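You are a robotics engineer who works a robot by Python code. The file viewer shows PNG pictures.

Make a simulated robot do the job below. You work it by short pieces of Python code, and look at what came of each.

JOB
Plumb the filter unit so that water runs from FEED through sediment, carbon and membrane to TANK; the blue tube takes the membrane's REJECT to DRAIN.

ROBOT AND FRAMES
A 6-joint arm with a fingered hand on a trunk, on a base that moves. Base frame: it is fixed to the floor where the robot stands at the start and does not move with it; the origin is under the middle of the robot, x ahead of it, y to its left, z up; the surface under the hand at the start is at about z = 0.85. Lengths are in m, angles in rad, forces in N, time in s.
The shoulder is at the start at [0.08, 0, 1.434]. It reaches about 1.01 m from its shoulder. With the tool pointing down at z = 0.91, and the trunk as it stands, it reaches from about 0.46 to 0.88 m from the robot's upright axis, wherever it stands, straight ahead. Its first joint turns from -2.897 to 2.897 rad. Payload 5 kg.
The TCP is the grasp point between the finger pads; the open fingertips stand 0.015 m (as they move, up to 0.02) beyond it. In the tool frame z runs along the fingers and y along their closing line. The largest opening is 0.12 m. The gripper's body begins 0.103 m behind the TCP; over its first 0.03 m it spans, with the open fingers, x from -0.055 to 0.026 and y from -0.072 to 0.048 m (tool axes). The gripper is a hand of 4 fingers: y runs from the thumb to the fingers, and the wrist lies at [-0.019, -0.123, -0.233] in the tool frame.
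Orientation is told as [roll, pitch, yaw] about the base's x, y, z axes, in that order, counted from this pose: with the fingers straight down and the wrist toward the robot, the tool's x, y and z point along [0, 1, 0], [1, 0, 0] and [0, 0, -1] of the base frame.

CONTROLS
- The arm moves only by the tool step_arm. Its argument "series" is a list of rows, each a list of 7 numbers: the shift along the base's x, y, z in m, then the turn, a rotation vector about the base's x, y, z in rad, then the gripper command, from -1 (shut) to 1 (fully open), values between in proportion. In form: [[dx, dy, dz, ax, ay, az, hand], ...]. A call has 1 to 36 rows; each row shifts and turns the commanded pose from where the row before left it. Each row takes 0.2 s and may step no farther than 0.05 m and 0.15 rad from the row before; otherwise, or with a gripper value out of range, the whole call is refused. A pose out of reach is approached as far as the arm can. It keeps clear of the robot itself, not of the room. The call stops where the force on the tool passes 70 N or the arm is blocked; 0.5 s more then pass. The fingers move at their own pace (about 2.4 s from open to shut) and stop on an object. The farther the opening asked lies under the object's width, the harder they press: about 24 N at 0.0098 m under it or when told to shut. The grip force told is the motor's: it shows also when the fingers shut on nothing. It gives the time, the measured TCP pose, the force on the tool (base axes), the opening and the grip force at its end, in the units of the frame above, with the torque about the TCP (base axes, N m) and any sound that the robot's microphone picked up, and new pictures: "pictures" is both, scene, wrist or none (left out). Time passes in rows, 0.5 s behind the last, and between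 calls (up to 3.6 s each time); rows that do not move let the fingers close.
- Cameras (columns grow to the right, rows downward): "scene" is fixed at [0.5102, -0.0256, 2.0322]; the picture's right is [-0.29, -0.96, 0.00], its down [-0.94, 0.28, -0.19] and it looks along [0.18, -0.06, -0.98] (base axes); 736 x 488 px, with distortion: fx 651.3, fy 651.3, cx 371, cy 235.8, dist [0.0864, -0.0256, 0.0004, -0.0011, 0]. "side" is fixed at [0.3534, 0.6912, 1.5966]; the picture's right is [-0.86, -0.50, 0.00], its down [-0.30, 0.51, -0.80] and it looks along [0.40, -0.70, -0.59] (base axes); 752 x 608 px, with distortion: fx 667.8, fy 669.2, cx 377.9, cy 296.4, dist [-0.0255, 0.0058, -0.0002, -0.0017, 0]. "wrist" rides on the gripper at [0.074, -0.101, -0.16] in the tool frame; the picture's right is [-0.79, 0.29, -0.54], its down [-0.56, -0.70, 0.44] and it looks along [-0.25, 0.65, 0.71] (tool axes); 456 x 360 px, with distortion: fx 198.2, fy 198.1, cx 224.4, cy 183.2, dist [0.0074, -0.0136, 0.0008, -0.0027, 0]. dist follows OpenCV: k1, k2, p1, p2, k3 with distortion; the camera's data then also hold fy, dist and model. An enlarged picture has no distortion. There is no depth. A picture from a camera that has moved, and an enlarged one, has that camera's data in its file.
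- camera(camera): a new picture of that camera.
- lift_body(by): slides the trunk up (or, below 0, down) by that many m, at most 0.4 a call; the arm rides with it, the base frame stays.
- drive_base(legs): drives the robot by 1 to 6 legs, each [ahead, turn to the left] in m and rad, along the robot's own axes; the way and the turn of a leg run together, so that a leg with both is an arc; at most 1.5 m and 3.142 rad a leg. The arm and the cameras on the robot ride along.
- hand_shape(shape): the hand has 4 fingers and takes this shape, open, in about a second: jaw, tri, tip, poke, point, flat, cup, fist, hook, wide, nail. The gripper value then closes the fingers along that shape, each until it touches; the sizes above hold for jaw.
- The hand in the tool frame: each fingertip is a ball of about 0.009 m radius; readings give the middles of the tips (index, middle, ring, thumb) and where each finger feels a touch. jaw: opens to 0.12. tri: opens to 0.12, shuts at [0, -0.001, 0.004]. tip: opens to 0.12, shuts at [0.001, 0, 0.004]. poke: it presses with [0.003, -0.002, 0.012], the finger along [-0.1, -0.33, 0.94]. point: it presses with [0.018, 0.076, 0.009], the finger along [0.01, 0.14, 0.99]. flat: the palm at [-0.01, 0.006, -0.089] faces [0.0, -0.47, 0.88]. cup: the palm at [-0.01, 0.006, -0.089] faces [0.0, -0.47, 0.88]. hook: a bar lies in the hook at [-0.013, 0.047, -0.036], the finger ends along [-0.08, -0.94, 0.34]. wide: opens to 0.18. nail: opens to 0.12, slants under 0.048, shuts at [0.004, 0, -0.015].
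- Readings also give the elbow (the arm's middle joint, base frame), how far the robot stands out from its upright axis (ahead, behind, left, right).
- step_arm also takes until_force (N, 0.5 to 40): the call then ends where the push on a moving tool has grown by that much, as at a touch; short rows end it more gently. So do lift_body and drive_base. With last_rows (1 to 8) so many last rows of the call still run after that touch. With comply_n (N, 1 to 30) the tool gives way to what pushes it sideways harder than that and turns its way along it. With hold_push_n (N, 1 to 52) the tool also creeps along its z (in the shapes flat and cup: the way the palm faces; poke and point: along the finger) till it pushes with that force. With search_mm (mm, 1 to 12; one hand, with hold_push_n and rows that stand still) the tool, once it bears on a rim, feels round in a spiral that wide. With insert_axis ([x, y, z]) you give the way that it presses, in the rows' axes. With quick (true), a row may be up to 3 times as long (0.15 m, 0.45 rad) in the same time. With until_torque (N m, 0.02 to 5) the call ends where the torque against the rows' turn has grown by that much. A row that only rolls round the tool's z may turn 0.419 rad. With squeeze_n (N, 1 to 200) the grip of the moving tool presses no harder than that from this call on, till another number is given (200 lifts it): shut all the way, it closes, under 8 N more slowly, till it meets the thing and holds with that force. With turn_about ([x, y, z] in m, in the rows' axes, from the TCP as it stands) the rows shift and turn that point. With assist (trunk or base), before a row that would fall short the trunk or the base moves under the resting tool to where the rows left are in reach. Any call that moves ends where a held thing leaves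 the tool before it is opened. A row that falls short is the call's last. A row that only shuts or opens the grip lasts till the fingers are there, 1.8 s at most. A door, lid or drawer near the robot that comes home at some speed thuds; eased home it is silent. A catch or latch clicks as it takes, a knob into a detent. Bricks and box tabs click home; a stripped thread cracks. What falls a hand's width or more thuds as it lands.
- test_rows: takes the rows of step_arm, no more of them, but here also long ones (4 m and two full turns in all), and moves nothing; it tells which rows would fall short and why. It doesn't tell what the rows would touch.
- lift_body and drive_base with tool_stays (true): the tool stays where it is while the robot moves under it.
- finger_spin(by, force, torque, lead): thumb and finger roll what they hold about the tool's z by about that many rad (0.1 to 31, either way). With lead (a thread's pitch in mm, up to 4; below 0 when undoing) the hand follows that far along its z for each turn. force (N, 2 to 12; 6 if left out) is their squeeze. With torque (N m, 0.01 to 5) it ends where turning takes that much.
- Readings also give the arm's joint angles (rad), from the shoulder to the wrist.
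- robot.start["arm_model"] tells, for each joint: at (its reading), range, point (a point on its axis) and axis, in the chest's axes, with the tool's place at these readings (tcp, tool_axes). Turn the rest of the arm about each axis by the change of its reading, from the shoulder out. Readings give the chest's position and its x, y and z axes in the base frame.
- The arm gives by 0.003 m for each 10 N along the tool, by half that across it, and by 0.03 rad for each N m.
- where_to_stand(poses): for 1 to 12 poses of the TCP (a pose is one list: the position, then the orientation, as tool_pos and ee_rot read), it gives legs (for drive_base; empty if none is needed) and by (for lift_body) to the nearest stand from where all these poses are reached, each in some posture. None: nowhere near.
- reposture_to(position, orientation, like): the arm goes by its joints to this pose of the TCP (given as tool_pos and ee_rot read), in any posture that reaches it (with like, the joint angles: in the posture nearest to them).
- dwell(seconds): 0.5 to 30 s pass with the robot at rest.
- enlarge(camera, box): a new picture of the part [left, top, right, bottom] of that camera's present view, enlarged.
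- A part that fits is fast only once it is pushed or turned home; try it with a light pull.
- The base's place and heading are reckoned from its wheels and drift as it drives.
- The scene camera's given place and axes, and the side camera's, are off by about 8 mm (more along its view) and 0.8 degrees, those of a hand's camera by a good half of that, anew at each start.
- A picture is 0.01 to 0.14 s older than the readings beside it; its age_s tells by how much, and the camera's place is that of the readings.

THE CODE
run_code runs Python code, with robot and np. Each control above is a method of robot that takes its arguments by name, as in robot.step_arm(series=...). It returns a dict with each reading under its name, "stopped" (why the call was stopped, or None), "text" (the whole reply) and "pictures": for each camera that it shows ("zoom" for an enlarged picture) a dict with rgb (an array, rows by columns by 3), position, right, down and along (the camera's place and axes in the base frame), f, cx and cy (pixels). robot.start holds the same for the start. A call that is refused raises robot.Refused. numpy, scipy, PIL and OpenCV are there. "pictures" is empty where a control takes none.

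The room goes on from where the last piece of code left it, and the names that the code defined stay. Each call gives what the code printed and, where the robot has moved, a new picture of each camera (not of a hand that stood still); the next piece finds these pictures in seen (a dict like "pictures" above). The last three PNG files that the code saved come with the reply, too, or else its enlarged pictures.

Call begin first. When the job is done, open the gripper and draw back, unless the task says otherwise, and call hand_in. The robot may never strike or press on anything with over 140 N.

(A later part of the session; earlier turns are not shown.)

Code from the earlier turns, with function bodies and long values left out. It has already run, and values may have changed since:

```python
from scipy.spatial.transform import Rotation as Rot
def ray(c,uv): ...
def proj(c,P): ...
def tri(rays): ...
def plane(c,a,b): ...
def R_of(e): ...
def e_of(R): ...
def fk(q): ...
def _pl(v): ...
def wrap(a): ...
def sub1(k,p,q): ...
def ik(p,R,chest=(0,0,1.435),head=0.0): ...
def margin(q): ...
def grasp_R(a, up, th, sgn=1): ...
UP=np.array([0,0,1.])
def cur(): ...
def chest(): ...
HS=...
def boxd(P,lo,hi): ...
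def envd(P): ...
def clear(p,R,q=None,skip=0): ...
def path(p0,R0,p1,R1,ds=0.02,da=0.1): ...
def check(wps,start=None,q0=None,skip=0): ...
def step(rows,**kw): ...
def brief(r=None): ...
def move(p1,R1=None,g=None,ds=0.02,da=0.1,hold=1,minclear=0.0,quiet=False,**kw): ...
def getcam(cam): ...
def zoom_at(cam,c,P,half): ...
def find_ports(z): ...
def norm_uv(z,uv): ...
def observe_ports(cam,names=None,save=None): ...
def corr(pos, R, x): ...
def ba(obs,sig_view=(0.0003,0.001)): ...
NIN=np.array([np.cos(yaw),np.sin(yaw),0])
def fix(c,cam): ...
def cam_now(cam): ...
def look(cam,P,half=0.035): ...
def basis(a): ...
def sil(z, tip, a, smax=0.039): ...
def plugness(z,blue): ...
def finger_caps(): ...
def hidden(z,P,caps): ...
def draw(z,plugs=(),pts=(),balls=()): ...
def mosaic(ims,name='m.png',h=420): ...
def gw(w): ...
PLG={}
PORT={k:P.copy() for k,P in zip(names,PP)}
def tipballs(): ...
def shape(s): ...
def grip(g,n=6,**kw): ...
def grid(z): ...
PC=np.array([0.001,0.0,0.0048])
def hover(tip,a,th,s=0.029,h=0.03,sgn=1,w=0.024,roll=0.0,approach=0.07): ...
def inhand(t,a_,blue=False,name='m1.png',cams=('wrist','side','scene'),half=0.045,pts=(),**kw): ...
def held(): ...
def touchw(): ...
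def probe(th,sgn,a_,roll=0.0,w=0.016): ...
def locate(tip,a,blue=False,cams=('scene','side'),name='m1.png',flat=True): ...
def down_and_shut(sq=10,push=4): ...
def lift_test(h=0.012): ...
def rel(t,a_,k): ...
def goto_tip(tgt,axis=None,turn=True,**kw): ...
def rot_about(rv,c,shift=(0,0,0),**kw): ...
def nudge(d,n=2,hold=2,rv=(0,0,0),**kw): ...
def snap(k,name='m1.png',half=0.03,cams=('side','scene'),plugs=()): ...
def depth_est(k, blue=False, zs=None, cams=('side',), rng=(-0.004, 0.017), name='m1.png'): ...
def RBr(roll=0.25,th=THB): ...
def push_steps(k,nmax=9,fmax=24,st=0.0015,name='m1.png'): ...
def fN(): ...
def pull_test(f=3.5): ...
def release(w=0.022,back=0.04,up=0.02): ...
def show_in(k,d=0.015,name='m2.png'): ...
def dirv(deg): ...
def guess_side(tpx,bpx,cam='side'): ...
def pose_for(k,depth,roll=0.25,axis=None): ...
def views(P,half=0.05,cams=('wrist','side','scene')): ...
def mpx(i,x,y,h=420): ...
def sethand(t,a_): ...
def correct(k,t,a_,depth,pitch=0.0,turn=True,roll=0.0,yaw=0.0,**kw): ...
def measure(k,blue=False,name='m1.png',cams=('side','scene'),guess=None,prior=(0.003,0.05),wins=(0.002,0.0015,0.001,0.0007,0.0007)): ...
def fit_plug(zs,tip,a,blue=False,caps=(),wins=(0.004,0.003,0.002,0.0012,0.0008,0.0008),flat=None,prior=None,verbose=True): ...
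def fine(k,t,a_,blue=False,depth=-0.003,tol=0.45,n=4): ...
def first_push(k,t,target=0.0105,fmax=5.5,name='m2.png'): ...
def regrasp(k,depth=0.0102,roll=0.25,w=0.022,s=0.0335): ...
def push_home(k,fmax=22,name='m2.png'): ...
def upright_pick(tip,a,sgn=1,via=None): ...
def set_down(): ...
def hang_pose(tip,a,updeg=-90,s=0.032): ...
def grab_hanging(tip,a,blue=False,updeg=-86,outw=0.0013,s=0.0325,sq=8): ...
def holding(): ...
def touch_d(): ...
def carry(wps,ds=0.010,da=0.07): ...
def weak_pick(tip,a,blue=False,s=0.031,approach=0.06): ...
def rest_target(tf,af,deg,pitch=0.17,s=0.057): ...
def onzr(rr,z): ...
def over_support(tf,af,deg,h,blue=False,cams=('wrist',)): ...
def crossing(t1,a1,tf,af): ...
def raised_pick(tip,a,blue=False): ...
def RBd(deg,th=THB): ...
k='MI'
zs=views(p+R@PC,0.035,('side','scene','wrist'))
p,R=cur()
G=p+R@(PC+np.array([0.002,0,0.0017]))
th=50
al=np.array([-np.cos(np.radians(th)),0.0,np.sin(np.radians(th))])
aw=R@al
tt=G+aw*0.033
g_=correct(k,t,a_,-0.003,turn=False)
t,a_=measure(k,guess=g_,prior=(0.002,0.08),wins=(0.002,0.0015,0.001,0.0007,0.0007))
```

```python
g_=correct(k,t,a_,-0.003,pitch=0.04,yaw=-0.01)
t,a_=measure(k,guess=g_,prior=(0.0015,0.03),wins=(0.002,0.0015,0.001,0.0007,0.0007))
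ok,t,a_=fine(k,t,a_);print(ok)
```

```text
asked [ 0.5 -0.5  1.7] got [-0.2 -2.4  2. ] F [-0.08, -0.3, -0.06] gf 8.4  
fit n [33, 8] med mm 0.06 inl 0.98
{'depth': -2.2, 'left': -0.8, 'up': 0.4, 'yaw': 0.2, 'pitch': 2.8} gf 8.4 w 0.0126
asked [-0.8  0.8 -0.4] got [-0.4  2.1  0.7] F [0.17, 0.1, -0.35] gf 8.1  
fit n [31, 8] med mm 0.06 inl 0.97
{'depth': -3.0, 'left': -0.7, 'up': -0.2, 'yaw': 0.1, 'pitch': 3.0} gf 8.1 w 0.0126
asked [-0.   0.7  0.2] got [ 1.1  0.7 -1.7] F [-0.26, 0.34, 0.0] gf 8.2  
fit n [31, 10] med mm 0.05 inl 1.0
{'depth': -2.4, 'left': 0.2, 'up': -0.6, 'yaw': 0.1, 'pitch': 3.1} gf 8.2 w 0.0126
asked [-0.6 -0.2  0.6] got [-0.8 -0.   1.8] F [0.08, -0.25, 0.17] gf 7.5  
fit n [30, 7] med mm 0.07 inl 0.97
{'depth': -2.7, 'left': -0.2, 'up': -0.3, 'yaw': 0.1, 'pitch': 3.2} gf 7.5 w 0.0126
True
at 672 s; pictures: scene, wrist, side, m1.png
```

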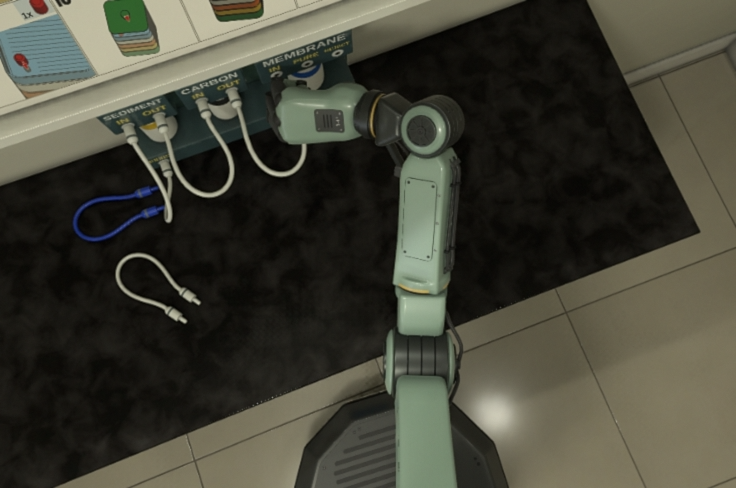

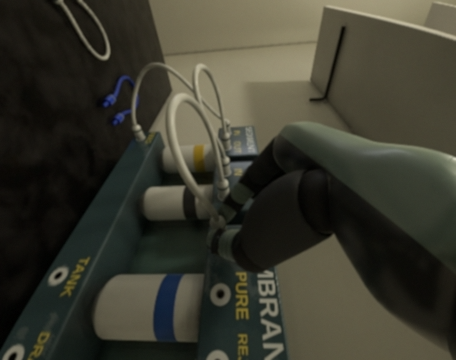

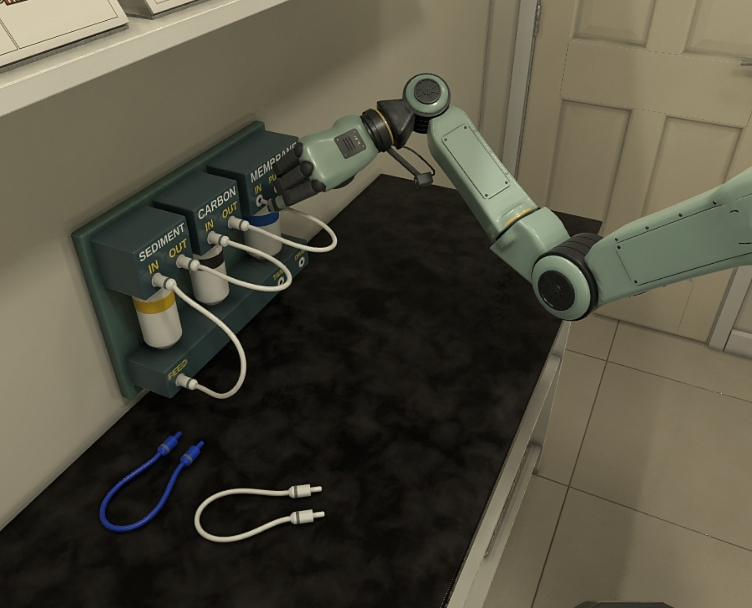

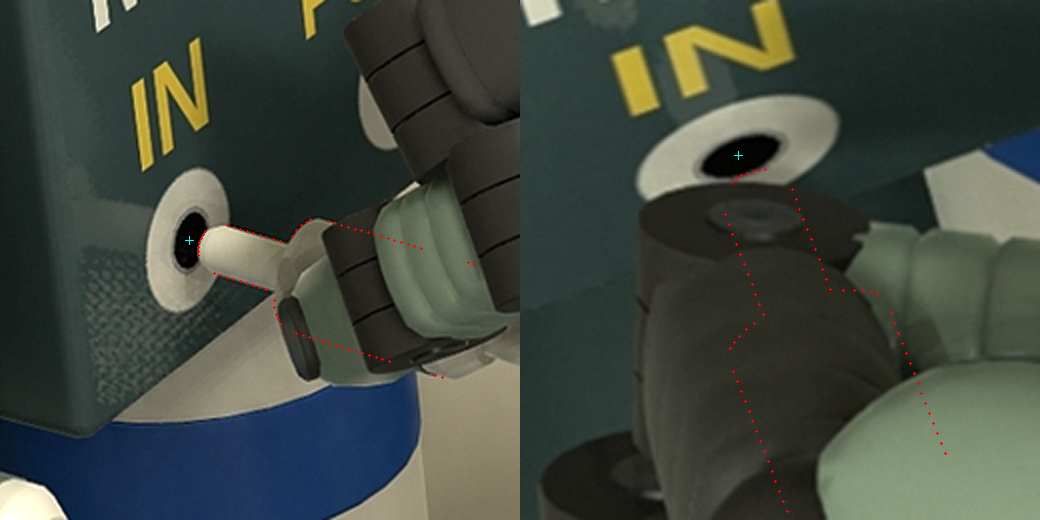

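```python
est=first_push(k,t);print(est)
```

```text
asked [2. 0. 0.] got [ 1.9  0.3 -0.4] F [0.1, -0.15, -0.2] gf 8.2  
    est depth -0.7 [[0.0018, 0.006, 0.0051], None, None, [0.0021, -0.009, 0.0042]] 
asked [2. 0. 0.] got [ 2.6 -1.3  0. ] F [0.25, -0.08, -0.43] gf 8.5  
    est depth 1.3 [[0.002, 0.0067, 0.0048], None, None, [0.0018, -0.0088, 0.0045]] 
asked [2. 0. 0.] got [0.9 0.1 0. ] F [-0.6, -0.47, -0.5] gf 8.4  
    est depth 3.0 [[0.0013, 0.0061, 0.0051], None, None, [0.0022, -0.0092, 0.0041]] 
asked [2. 0. 0.] got [2.  0.1 1.4] F [-0.76, -0.72, 0.23] gf 7.9  
    est depth 4.9 [[0.0027, 0.0062, 0.0053], None, None, [0.0016, -0.0085, 0.0039]] 
asked [2. 0. 0.] got [ 1.3  0.8 -0.7] F [-2.26, -0.81, -0.48] gf 8.0  
    est depth 6.0 [[0.0032, 0.0053, 0.0046], None, None, [0.0024, -0.008, 0.0035]] 
asked [2. 0. 0.] got [ 0.5 -0.5 -0.3] F [-4.47, -0.44, 0.19] gf 7.9  
    est depth 6.8 [[0.0035, 0.0056, 0.0046], None, None, [0.0026, -0.0089, 0.0041]] 
asked [2. 0. 0.] got [3.3 0.7 2. ] F [-2.95, -0.38, -0.21] gf 7.9  
    est depth 9.7 [[0.0032, 0.0062, 0.0053], None, None, [0.001, -0.0085, 0.0042]] 
asked [2. 0. 0.] got [ 0.8 -0.1 -1.5] F [-4.97, -1.25, -0.64] gf 8.0  
    est depth 10.5 [[0.0024, 0.0055, 0.0049], None, None, [0.0006, -0.0091, 0.0057]] 
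0.010510084486489496
at 679 s; pictures: scene, wrist, side, m2.png
```

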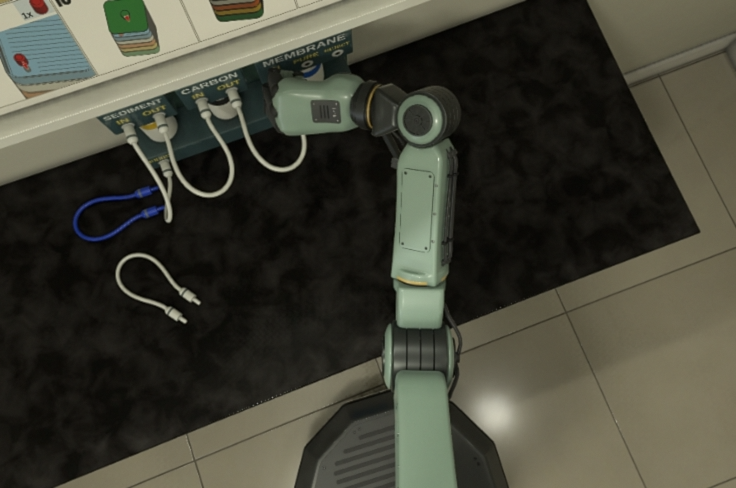

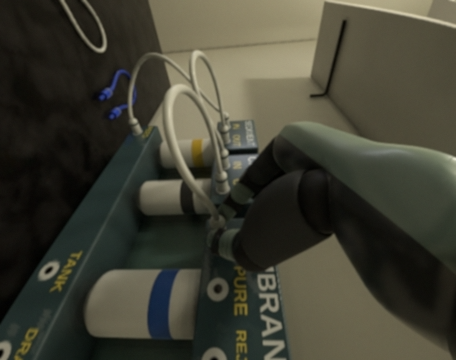

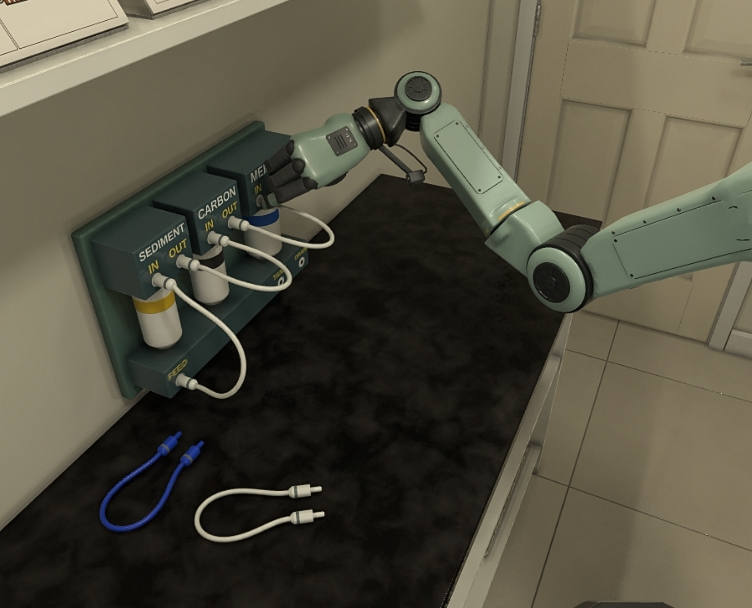

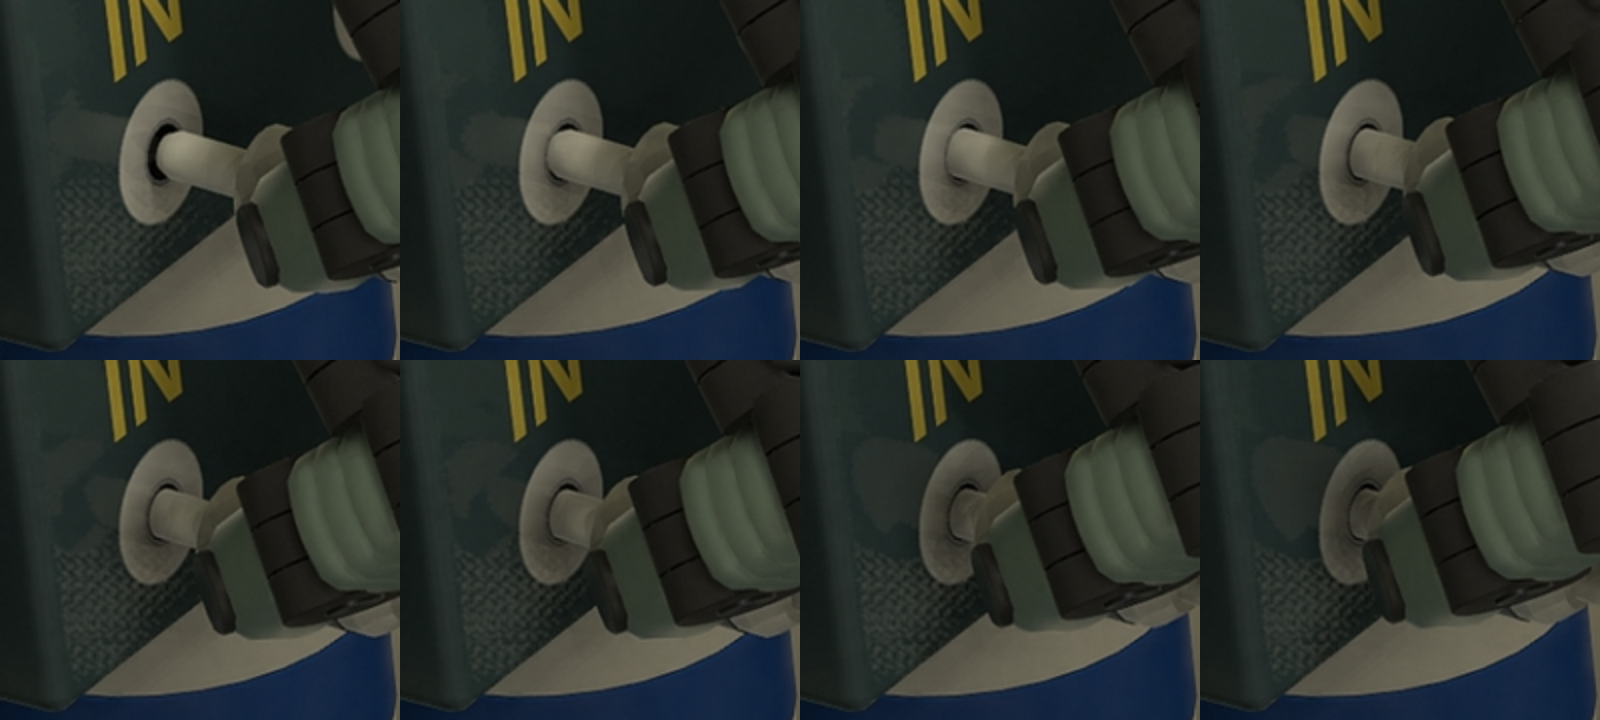

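```python
r=regrasp(k,depth=0.0095);print(holding() and touch_d())
```

```text
asked [-2.5  0.  -0. ] got [-0.1  0.6 -0.7] F [-0.3, -2.7, -0.4] gf 7.8  
err mm [-0.1 -1.4  1.3] deg [-0.04  0.45  0.19] | t 683.1 pos [0.9447, -0.0088, 1.1033] rot [-0.882, -0.25, 1.653] F [0.17, 0.65, -0.46] T [-0.02, -0.01, 0.04] w 0.0225 gf 0.2 stop None {}
t 685.1 pos [0.9433, -0.0088, 1.1031] rot [-0.883, -0.249, 1.651] F [-0.91, -0.84, 0.0] T [0.0, 0.05, -0.06] w 0.0107 gf 24.1 stop None {'touch': [[0.0034, 0.0077, 0.0038], None, None, [-0.0004, -0.0075, 0.0031]]}
3.2
at 685 s; pictures: scene, wrist, side, m1.png
```

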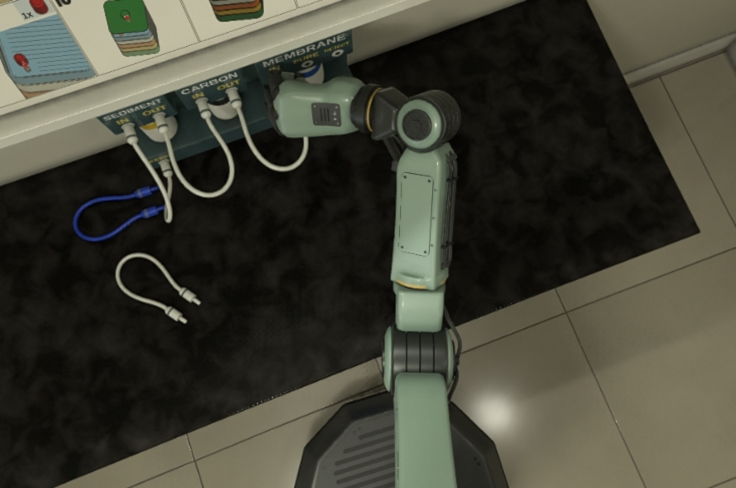

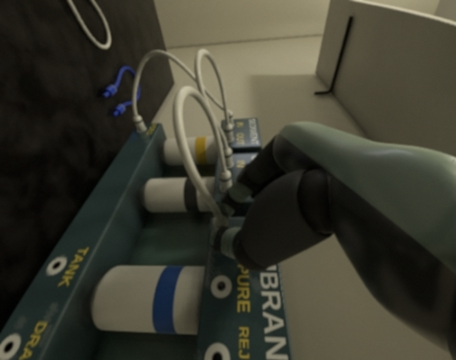

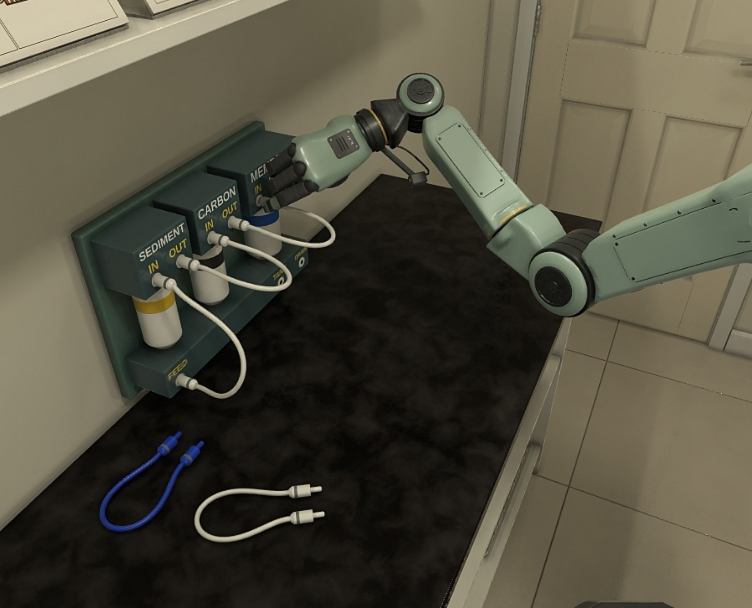

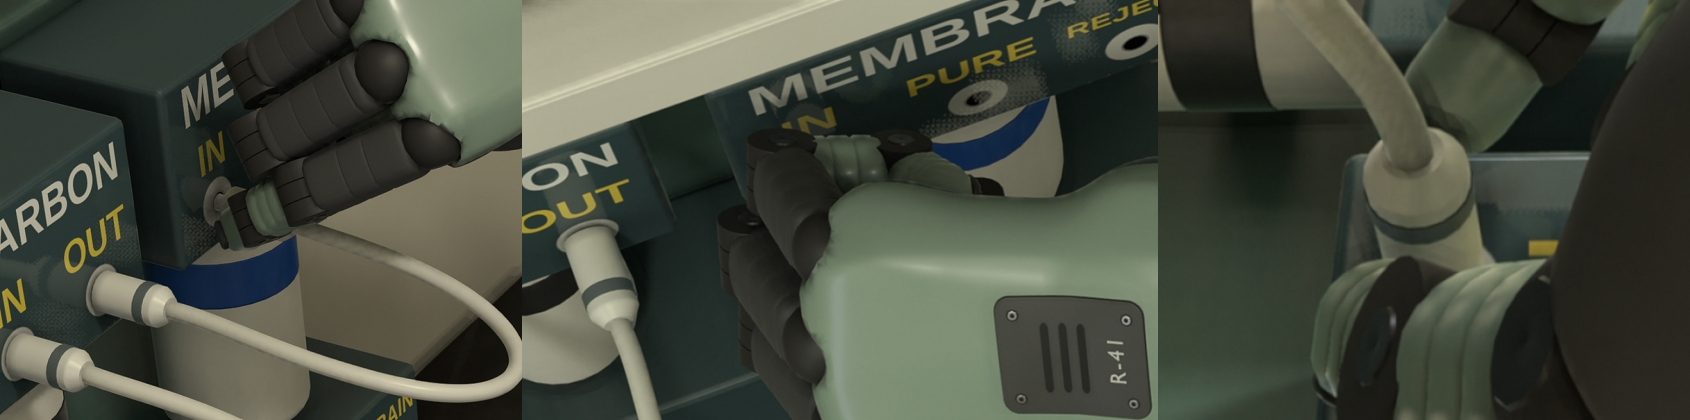

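```python
h=push_home(k);print(h)
```

```text
asked [4. 0. 0.] got [3.1 0.2 1.2] F [-5.73, 0.35, 0.06] gf 24.5  
    [[0.003, 0.0064, 0.004], None, None, [0.0024, -0.0075, 0.0033]] 0.0104 
asked [4. 0. 0.] got [1.8 1.9 0.3] F [-9.47, -0.12, 1.98] gf 23.9  
    [[0.0028, 0.0075, 0.0055], None, None, [0.0042, -0.0076, 0.0038]] 0.0101 
asked [ 1.5 -0.   0. ] got [0.9 0.8 0.6] F [-12.68, -0.13, 1.82] gf 24.1  
    [[0.0031, 0.0073, 0.0052], None, None, [0.0043, -0.0085, 0.0048]] 0.0115 
asked [ 1.5 -0.   0. ] got [-0.2 -1.4  0.2] F [-13.16, -0.98, 1.46] gf 24.4  
    [[0.0029, 0.0069, 0.0052], None, None, [0.0037, -0.0077, 0.004]] 0.0115 
asked [ 1.5 -0.   0. ] got [ 4.7 -1.3  0.1] F [-11.55, -1.25, 1.44] gf 23.7  
    [[0.0039, 0.0064, 0.004], None, None, [0.0028, -0.008, 0.0043]] 0.0114 snap
snap
at 691 s; pictures: scene, wrist, side, m2.png
```

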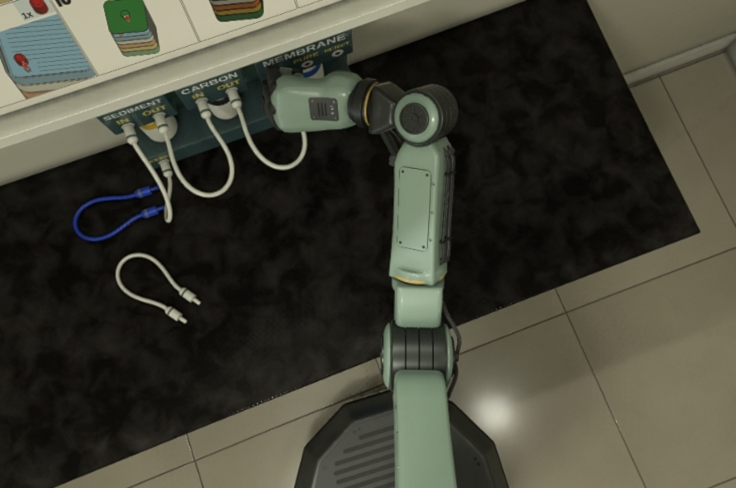

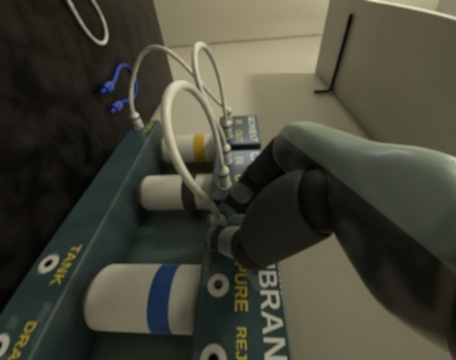

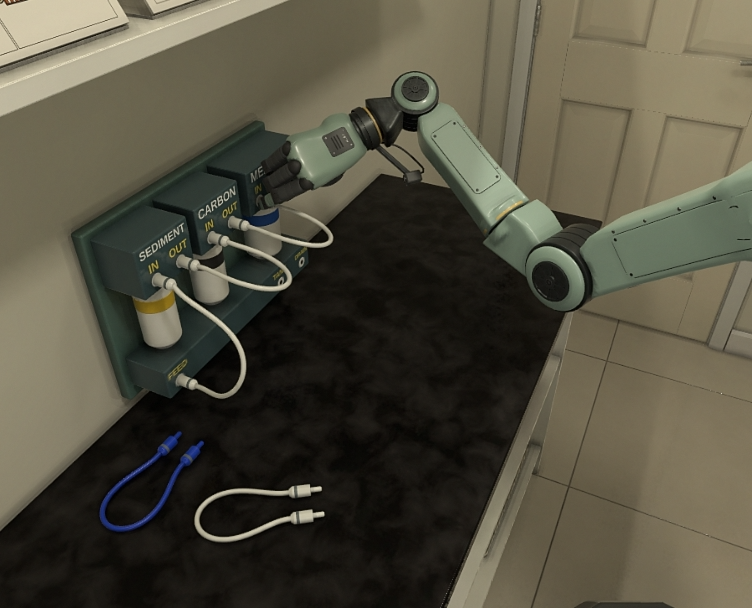

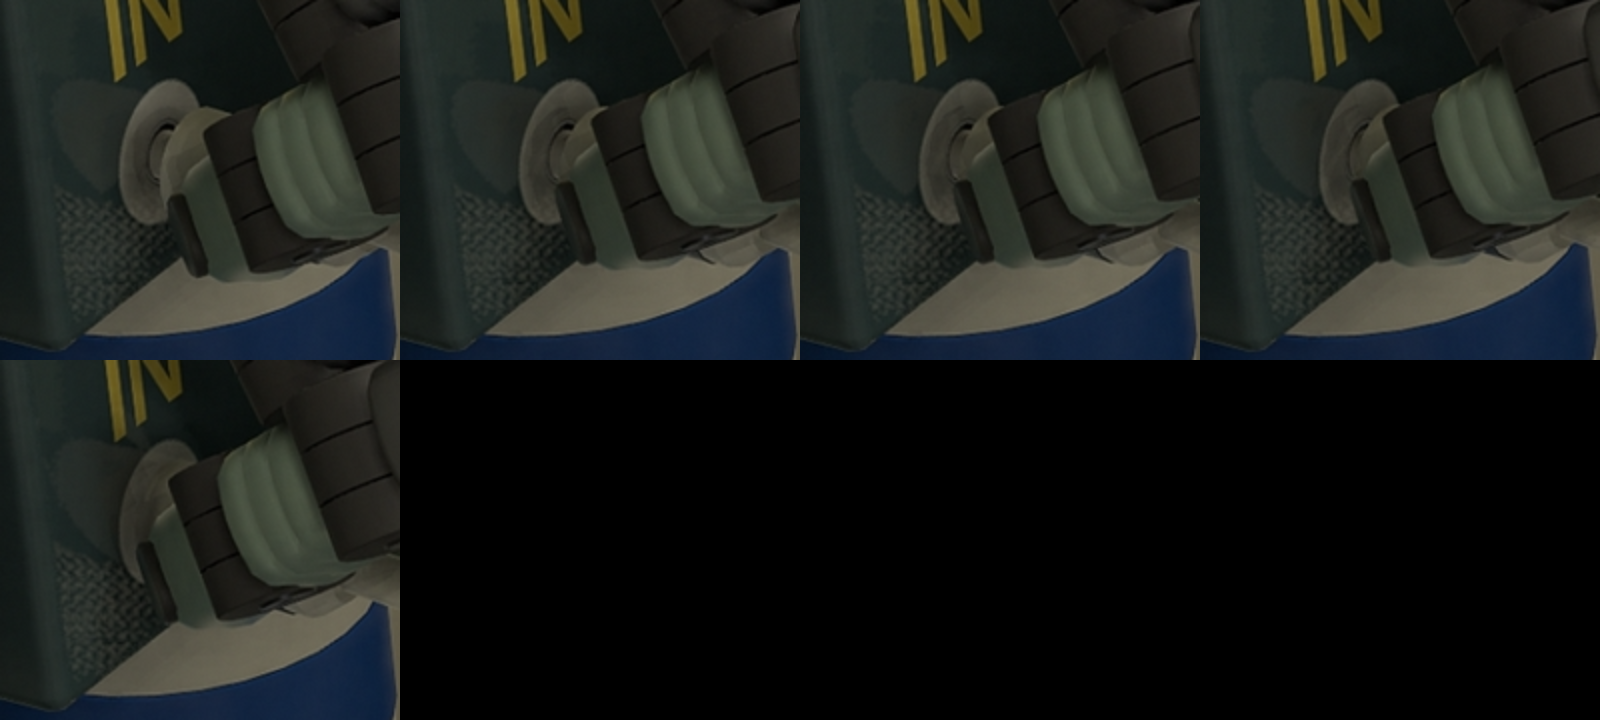

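```python
pull_test(); release(w=0.021,back=0.03,up=0.03)
p,R=cur();move(p+np.array([-0.08,-0.12,0]),quiet=True);show_in(k)
tD1,aD1=locate(*PLG['D1'],name='m1.png');tD2,aD2=locate(*PLG['D2'],name='m3.png')
```

```text
asked [-4. -0. -0.] got [-2.3  0.8 -0.9] F [-3.51, -0.66, 1.35] gf 24.4  
asked [-4. -0. -0.] got [-2.9 -0.8 -2.9] F [0.59, -1.74, -0.89] gf 24.3  
asked [-2. -0. -0.] got [-0.2  0.4  0.2] F [5.82, -1.75, 0.24] gf 24.0  
pull 5.7 None
asked [3.1 0.  0. ] got [0.9 0.2 0.7] F [1.09, 0.1, 0.39] gf 24.5  
t 699.3 pos [0.9279, -0.0141, 1.1513] rot [-0.885, -0.25, 1.651] F [-0.16, 0.27, 0.16] T [0.0, 0.0, 0.02] w 0.0186 gf 0.1 stop None {}
fit n [73, 77] med mm 0.06 inl 1.0
plug [0.702  0.2446 0.856 ] [-0.7792 -0.6268 -0.    ] dir -141.2
fit n [73, 77] med mm 0.07 inl 1.0
plug [0.6766 0.2754 0.856 ] [-0.7662 -0.6426  0.0001] dir -140.0
at 701 s; pictures: scene, wrist, side, m2.png, m1.png, m3.png
```

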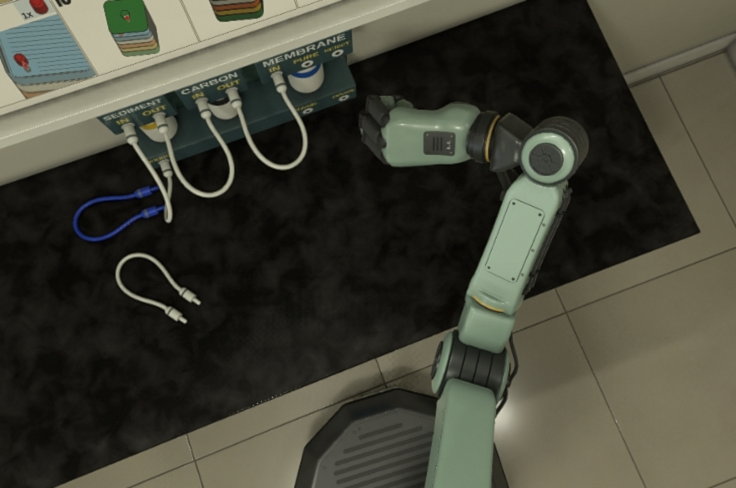

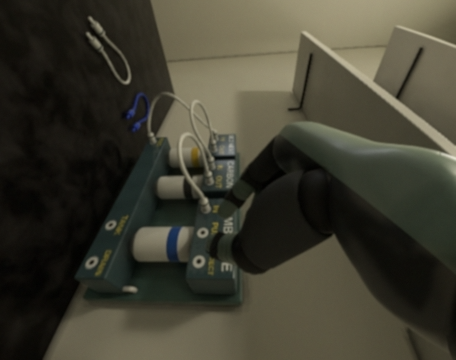

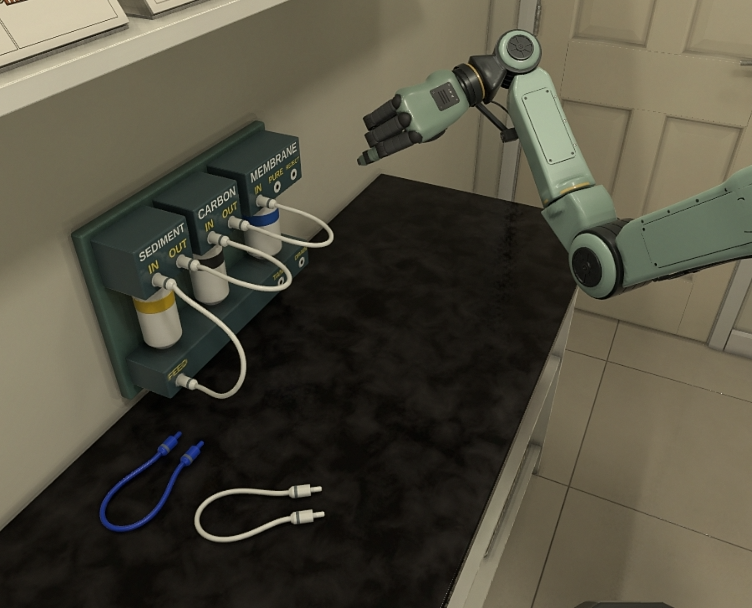

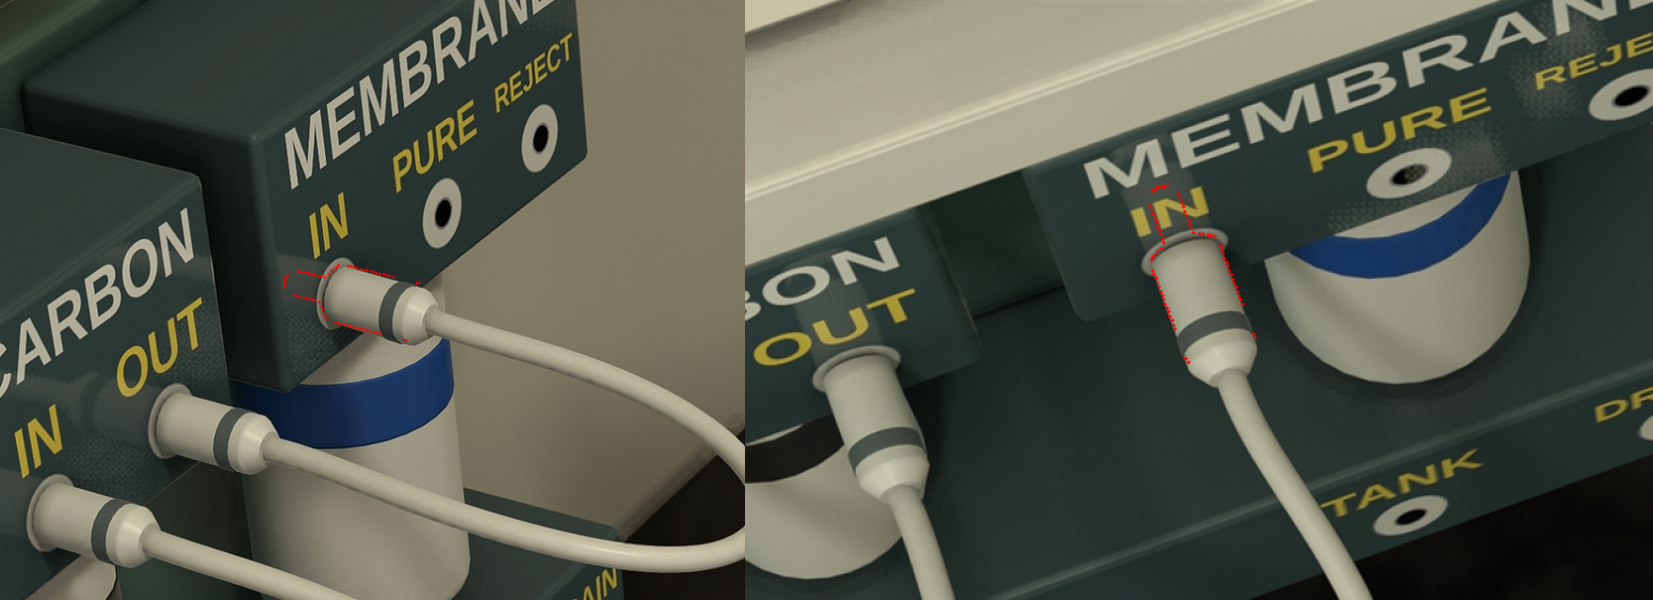

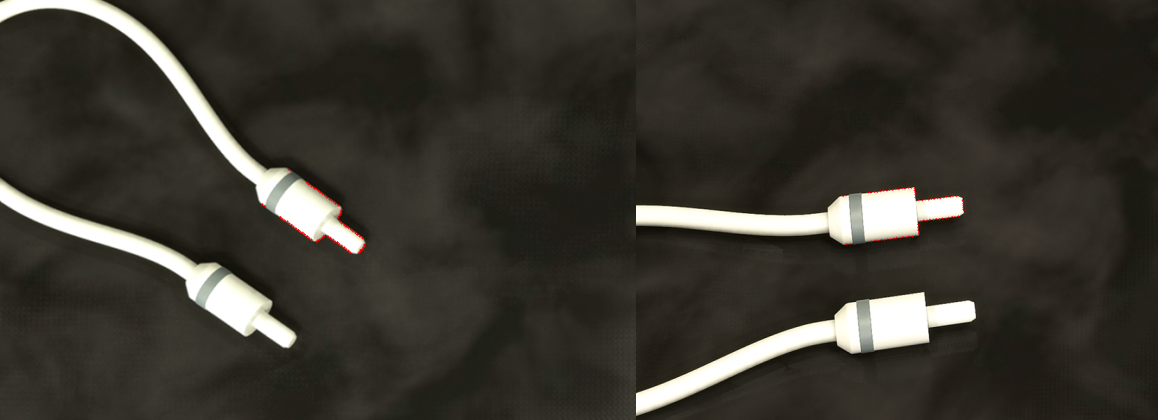

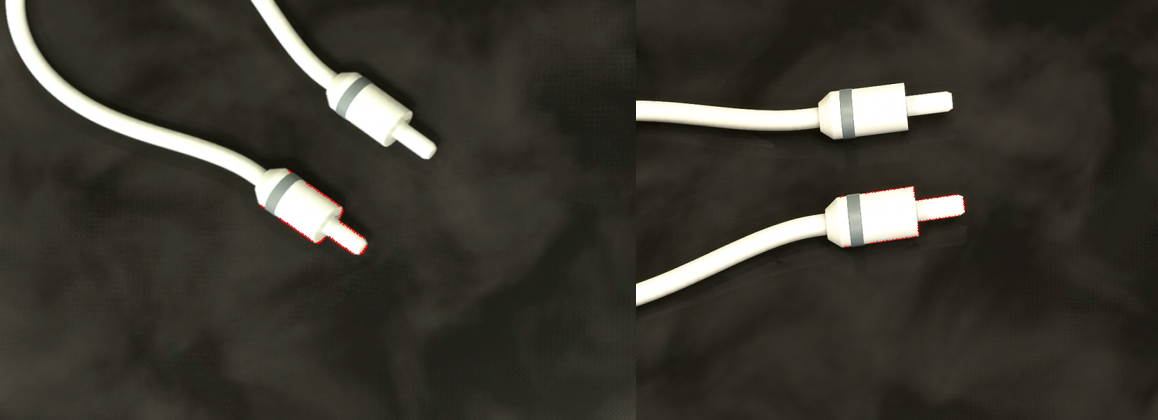

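```python
print(HS)
c1=cam_now('side');c2=cam_now('scene')
def dens(pl,n=10):
    pl=np.array(pl,float);return np.vstack([pl[i]+(pl[i+1]-pl[i])*np.linspace(0,1,n,endpoint=False)[:,None] for i in range(len(pl)-1)]+[pl[-1:]])
def trace(side,scene):
    A=dens(side,4);B=dens(scene,12);ra=[ray(c1,x) for x in A];rb=[ray(c2,x) for x in B]
    D=np.array([[tri([x,y])[1][0] for y in rb] for x in ra]);C=D.copy();bk=np.zeros(D.shape,int);nb=len(B)
    C[0]+=np.arange(nb)*1e-3
    for i in range(1,len(A)):
        for j in range(nb):
            js=np.arange(max(0,j-9),j+1);cst=C[i-1,js]+((j-js)-nb/len(A))**2*2e-5;m=cst.argmin();C[i,j]+=cst[m];bk[i,j]=js[m]
    j=nb-1;out_=[]
    for i in range(len(A)-1,-1,-1): out_.append(tri([ra[i],rb[j]])[0]);j=bk[i,j]
    return np.array(out_[::-1])
LOOP={}
LOOP['B']=trace([(240,225),(262,233),(285,241),(310,246),(328,242),(332,232),(322,220),(300,211),(278,206),(262,201)],[(234,95),(242,120),(249,145),(262,163),(280,170),(297,162),(305,143),(300,118),(287,97),(280,80)])
LOOP['A']=trace([(186,263),(205,269),(228,278),(255,288),(278,289),(289,279),(283,267),(260,254),(235,245),(216,239)],[(161,121),(167,142),(175,166),(190,188),(208,195),(225,187),(232,168),(226,145),(212,123),(203,104)])
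LOOP['C']=trace([(163,281),(183,294),(208,313),(232,337),(243,360),(242,382),(228,396),(205,390),(184,381)],[(130,132),(140,153),(155,177),(165,200),(167,215),(169,220),(171,205),(169,182),(165,165)])
for n_,L in LOOP.items(): print(n_,L[::3].round(3).tolist())
```

```text
[((0, 0.025, 0.005), 0.009), ((0, -0.025, 0.003), 0.01), ((0.003, 0.042, -0.02), 0.011), ((0, -0.05, -0.02), 0.012), ((0.008, 0.045, -0.045), 0.012), ((0, -0.05, -0.05), 0.016), ((0, -0.045, -0.08), 0.022), ((-0.013, 0.04, -0.04), 0.012), ((-0.036, 0.035, -0.045), 0.012), ((-0.013, 0.012, -0.036), 0.011), ((-0.035, 0.005, -0.045), 0.011), ((0.012, 0.035, -0.09), 0.017), ((-0.043, 0.03, -0.09), 0.017), ((-0.015, -0.01, -0.115), 0.04), ((-0.019, -0.055, -0.145), 0.04), ((-0.019, -0.085, -0.185), 0.045), ((0.074, -0.101, -0.16), 0.025)]
B [[0.952, 0.066, 1.096], [0.921, 0.065, 1.094], [0.893, 0.064, 1.093], [0.864, 0.06, 1.091], [0.841, 0.048, 1.085], [0.829, 0.032, 1.086], [0.831, 0.011, 1.084], [0.844, -0.006, 1.085], [0.865, -0.018, 1.088], [0.898, -0.021, 1.088], [0.922, -0.014, 1.093], [0.948, -0.01, 1.095], [0.965, -0.007, 1.097]]
A [[0.948, 0.181, 1.097], [0.924, 0.18, 1.098], [0.897, 0.179, 1.097], [0.868, 0.176, 1.094], [0.844, 0.168, 1.086], [0.828, 0.152, 1.081], [0.825, 0.133, 1.078], [0.832, 0.115, 1.077], [0.849, 0.102, 1.079], [0.88, 0.099, 1.082], [0.907, 0.104, 1.089], [0.933, 0.11, 1.094], [0.956, 0.114, 1.097]]
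C [[0.943, 0.229, 1.099], [0.922, 0.226, 1.09], [0.898, 0.222, 1.076], [0.873, 0.218, 1.057], [0.847, 0.218, 1.038], [0.832, 0.224, 1.02], [0.828, 0.229, 0.997], [0.835, 0.234, 0.972], [0.856, 0.236, 0.944], [0.891, 0.232, 0.931], [0.925, 0.23, 0.925]]
at 701 s; pictures: none, as the robot has not moved
```

```python
HS2=list(HS)+[((-0.019,-0.123,-0.233),0.055),((0.03,-0.11,-0.19),0.02)]
def lclear1(p,R):
    best=(9,None)
    for n_,L in LOOP.items():
        Ld=dens(L,2)
        for i,(c,rr) in enumerate(HS2):
            d=np.linalg.norm(Ld-(p+R@np.array(c)),axis=1).min()-rr-0.003
            if d<best[0]: best=(round(float(d),4),'h%d/%s'%(i,n_))
    return best
def lclear(wps,start=None):
    p0,R0=start or cur();best=(9,None)
    for p1,R1 in wps:
        n,dp,rv=path(p0,R0,np.array(p1,float),R1)
        for i in range(1,n+1):
            c=lclear1(p0+dp*i,Rot.from_rotvec(rv*i).as_matrix()@R0)
            if c[0]<best[0]: best=c
        p0,R0=np.array(p1,float),R1
    return best
def RU(deg,sgn=-1): return grasp_R(dirv(deg),UP,0,sgn)
p,R=cur()
via=[((0.72,-0.10,1.10),RU(-30)),((0.68,0.12,1.0),RU(-100))]
R1=RU(-141.2);p1=tD1-aD1*0.029-R1@PC
wps=via+[(p1+UP*0.06,R1),(p1+UP*0.011,R1)]
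print(check(wps),lclear(wps))
G0=tD1-aD1*0.029;rr=0.18;cen=G0+dirv(-141.2+90)*rr
arc=[]
for d in np.linspace(-141.2,4,12)[1:]:
    P=cen+dirv(d-90)*rr;P[2]=0.885;arc.append((P,RU(d)))
print(arc[-1][0]);print(check(wps+arc),lclear(wps+arc))
for kk in ('TANK','DRAIN','MP','MR'):
    for roll in (0,0.15,0.25,0.35):
        Rg=RBr(roll,np.radians(52));pg=PORT[kk]-NIN*0.022-Rg@PC;c,h=chest();s=ik(pg,Rg,c,h)
        print(kk,roll,lclear1(pg,Rg),clear(pg,Rg),len(s))
```

```text
{'ok': True, 'margin': -0.25, 'clear': (0.0083, 'h0/counter'), 'q': array([-0.69,  0.44,  0.  ,  1.52, -0.68, -1.88,  1.35])} (0.0537, 'h11/C')
[ 0.8499 -0.0571  0.885 ]
{'ok': True, 'margin': -0.25, 'clear': (0.0083, 'h0/counter'), 'q': array([ 0.27,  0.89,  0.  ,  0.72,  0.62, -1.81, -1.82])} (0.0537, 'h11/C')
TANK 0 (0.0421, 'h13/B') (0.0123, 'h0/unit') 2
TANK 0.15 (0.0496, 'h12/B') (0.0123, 'h0/unit') 2
TANK 0.25 (0.0502, 'h12/B') (0.0123, 'h0/unit') 2
TANK 0.35 (0.0531, 'h12/B') (0.0123, 'h0/unit') 2
DRAIN 0 (0.0761, 'h12/B') (0.0122, 'h0/unit') 2
DRAIN 0.15 (0.0837, 'h12/B') (0.0122, 'h0/unit') 2
DRAIN 0.25 (0.0904, 'h12/B') (0.0122, 'h0/unit') 2
DRAIN 0.35 (0.0982, 'h12/B') (0.0122, 'h0/unit') 2
MP 0 (0.0044, 'h2/B') (0.0123, 'h0/unit') 2
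MP 0.15 (0.011, 'h2/B') (0.0123, 'h0/unit') 2
MP 0.25 (0.0135, 'h0/B') (0.0123, 'h0/unit') 2
MP 0.35 (0.0152, 'h0/B') (0.0123, 'h0/unit') 2
MR 0 (0.0415, 'h4/B') (0.0123, 'h0/unit') 2
MR 0.15 (0.0473, 'h2/B') (0.0123, 'h0/unit') 2
MR 0.25 (0.0508, 'h2/B') (0.0123, 'h0/unit') 2
MR 0.35 (0.0547, 'h2/B') (0.0123, 'h0/unit') 2
at 701 s; pictures: none, as the robot has not moved
```

```python
print([ (j['range']) for j in robot.start['arm_model']['joints']] if 'joints' in robot.start['arm_model'] else robot.start['arm_model'])
q=None;st=None
for w in wps+arc:
    ck=check([w],start=st,q0=q);print(np.round(w[0],3),ck);q=ck['q'];st=(np.array(w[0],float),w[1])
```

```text
{'at': [0.858, 0.93619, 0.0, 1.59453, 0.52901, -2.0101, -0.50056], 'range': [[-2.86234, 2.86234], [-1.15192, 2.16421], [0.0, 0.0], [0.03491, 2.56563], [-2.86234, 2.86234], [-2.00713, 2.00713], [-3.00197, 3.00197]], 'point': [[0.0799, 0.0003, 0.1051], [0.0799, 0.0002, 0.0001], [0.1442, -0.0742, -0.0723], [0.3093, -0.2652, -0.2101], [0.3708, -0.3364, -0.1432], [0.4575, -0.4367, 0.0462], [0.4998, -0.4367, -0.0096]], 'axis': [[0.0001, -0.0002, -1.0], [-0.7566, -0.6539, 0.0], [0.0, 0.0, 0.0], [-0.7566, -0.6539, 0.0], [0.375, -0.4339, 0.8192], [-0.3828, -0.8773, -0.2894], [0.6047, -0.0011, -0.7965]], 'slides': [False, False, False, False, False, False, False], 'tcp': [0.5812, -0.4175, -0.1864], 'tool_axes': [[0.0006, 1.0, -0.0008], [1.0, -0.0006, 0.0036], [0.0036, -0.0008, -1.0]]}
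[ 0.72 -0.1   1.1 ] {'ok': True, 'margin': -0.25, 'clear': (0.1111, 'fore/shelf'), 'q': array([ 0.45,  0.67,  0.  ,  1.88,  0.89, -2.26, -0.81])}
[0.68 0.12 1.  ] {'ok': True, 'margin': -0.22, 'clear': (0.1251, 'fore/shelf'), 'q': array([-0.34,  0.22,  0.  ,  2.3 , -0.32, -1.93,  0.31])}
[0.724 0.262 0.921] {'ok': True, 'margin': 0.03, 'clear': (0.0573, 'h0/counter'), 'q': array([-0.69,  0.47,  0.  ,  1.6 , -0.71, -1.98,  1.26])}
[0.724 0.262 0.872] {'ok': True, 'margin': 0.06, 'clear': (0.0083, 'h0/counter'), 'q': array([-0.69,  0.44,  0.  ,  1.52, -0.68, -1.88,  1.35])}
[0.696 0.233 0.885] {'ok': True, 'margin': 0.14, 'clear': (0.0127, 'h0/counter'), 'q': array([-0.67,  0.29,  0.  ,  1.79, -0.65, -1.84,  1.08])}
[0.674 0.198 0.885] {'ok': True, 'margin': 0.2, 'clear': (0.0215, 'h0/counter'), 'q': array([-0.6 ,  0.15,  0.  ,  1.99, -0.55, -1.74,  0.83])}
[0.661 0.159 0.885] {'ok': True, 'margin': 0.31, 'clear': (0.0215, 'h0/counter'), 'q': array([-0.47,  0.03,  0.  ,  2.13, -0.39, -1.62,  0.55])}
[0.657 0.117 0.885] {'ok': True, 'margin': 0.37, 'clear': (0.0215, 'h0/counter'), 'q': array([-0.28, -0.03,  0.  ,  2.2 , -0.15, -1.54,  0.21])}
[0.663 0.076 0.885] {'ok': True, 'margin': 0.36, 'clear': (0.0215, 'h0/counter'), 'q': array([-0.07, -0.03,  0.  ,  2.19,  0.11, -1.53, -0.15])}
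[0.678 0.038 0.885] {'ok': True, 'margin': 0.39, 'clear': (0.0215, 'h0/counter'), 'q': array([ 0.11,  0.04,  0.  ,  2.11,  0.34, -1.6 , -0.49])}
[0.702 0.004 0.885] {'ok': True, 'margin': 0.31, 'clear': (0.0215, 'h0/counter'), 'q': array([ 0.23,  0.16,  0.  ,  1.96,  0.51, -1.69, -0.77])}
[ 0.733 -0.024  0.885] {'ok': True, 'margin': 0.23, 'clear': (0.0215, 'h0/counter'), 'q': array([ 0.3 ,  0.31,  0.  ,  1.76,  0.62, -1.78, -1.02])}
[ 0.769 -0.044  0.885] {'ok': True, 'margin': 0.17, 'clear': (0.0215, 'h0/counter'), 'q': array([ 0.32,  0.47,  0.  ,  1.5 ,  0.67, -1.84, -1.26])}
[ 0.809 -0.055  0.885] {'ok': True, 'margin': 0.14, 'clear': (0.0215, 'h0/counter'), 'q': array([ 0.3 ,  0.65,  0.  ,  1.18,  0.67, -1.86, -1.52])}
[ 0.85  -0.057  0.885] {'ok': True, 'margin': 0.15, 'clear': (0.0215, 'h0/counter'), 'q': array([ 0.27,  0.89,  0.  ,  0.72,  0.62, -1.81, -1.82])}
at 701 s; pictures: none, as the robot has not moved
```

```python
via=[((0.76,-0.16,1.0),R),((0.70,-0.05,0.93),RU(-30)),((0.68,0.12,0.92),RU(-100))]
wps=via+[(p1+UP*0.05,R1),(p1+UP*0.011,R1)]
ck=check(wps);print(ck,lclear(wps))
assert ck['margin']>0
for P_,R_ in wps[:-1]: move(P_,R_,g=gw(0.023),quiet=True,da=0.12)
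move(p1+UP*0.011,R1,hold=2)
zs=views(tD1-aD1*0.02,0.04,('wrist','side','scene'));mosaic([draw(z,[(tD1,aD1)],balls=tipballs()) for z in zs],'m1.png')
```

```text
{'ok': True, 'margin': 0.03, 'clear': (0.0083, 'h0/counter'), 'q': array([-0.69,  0.44,  0.  ,  1.52, -0.68, -1.88,  1.35])} (0.0537, 'h11/C')
err mm [-0.4  1.  -1.4] deg [ 0.34  0.13 -0.19] | t 711.3 pos [0.7234, 0.2631, 0.8704] rot [0.002, 0.006, -0.897] F [0.34, 0.01, -0.36] T [0.03, 0.0, 0.01] w 0.0205 gf 0.1 stop None {}
at 711 s; pictures: scene, wrist, side, m1.png
```

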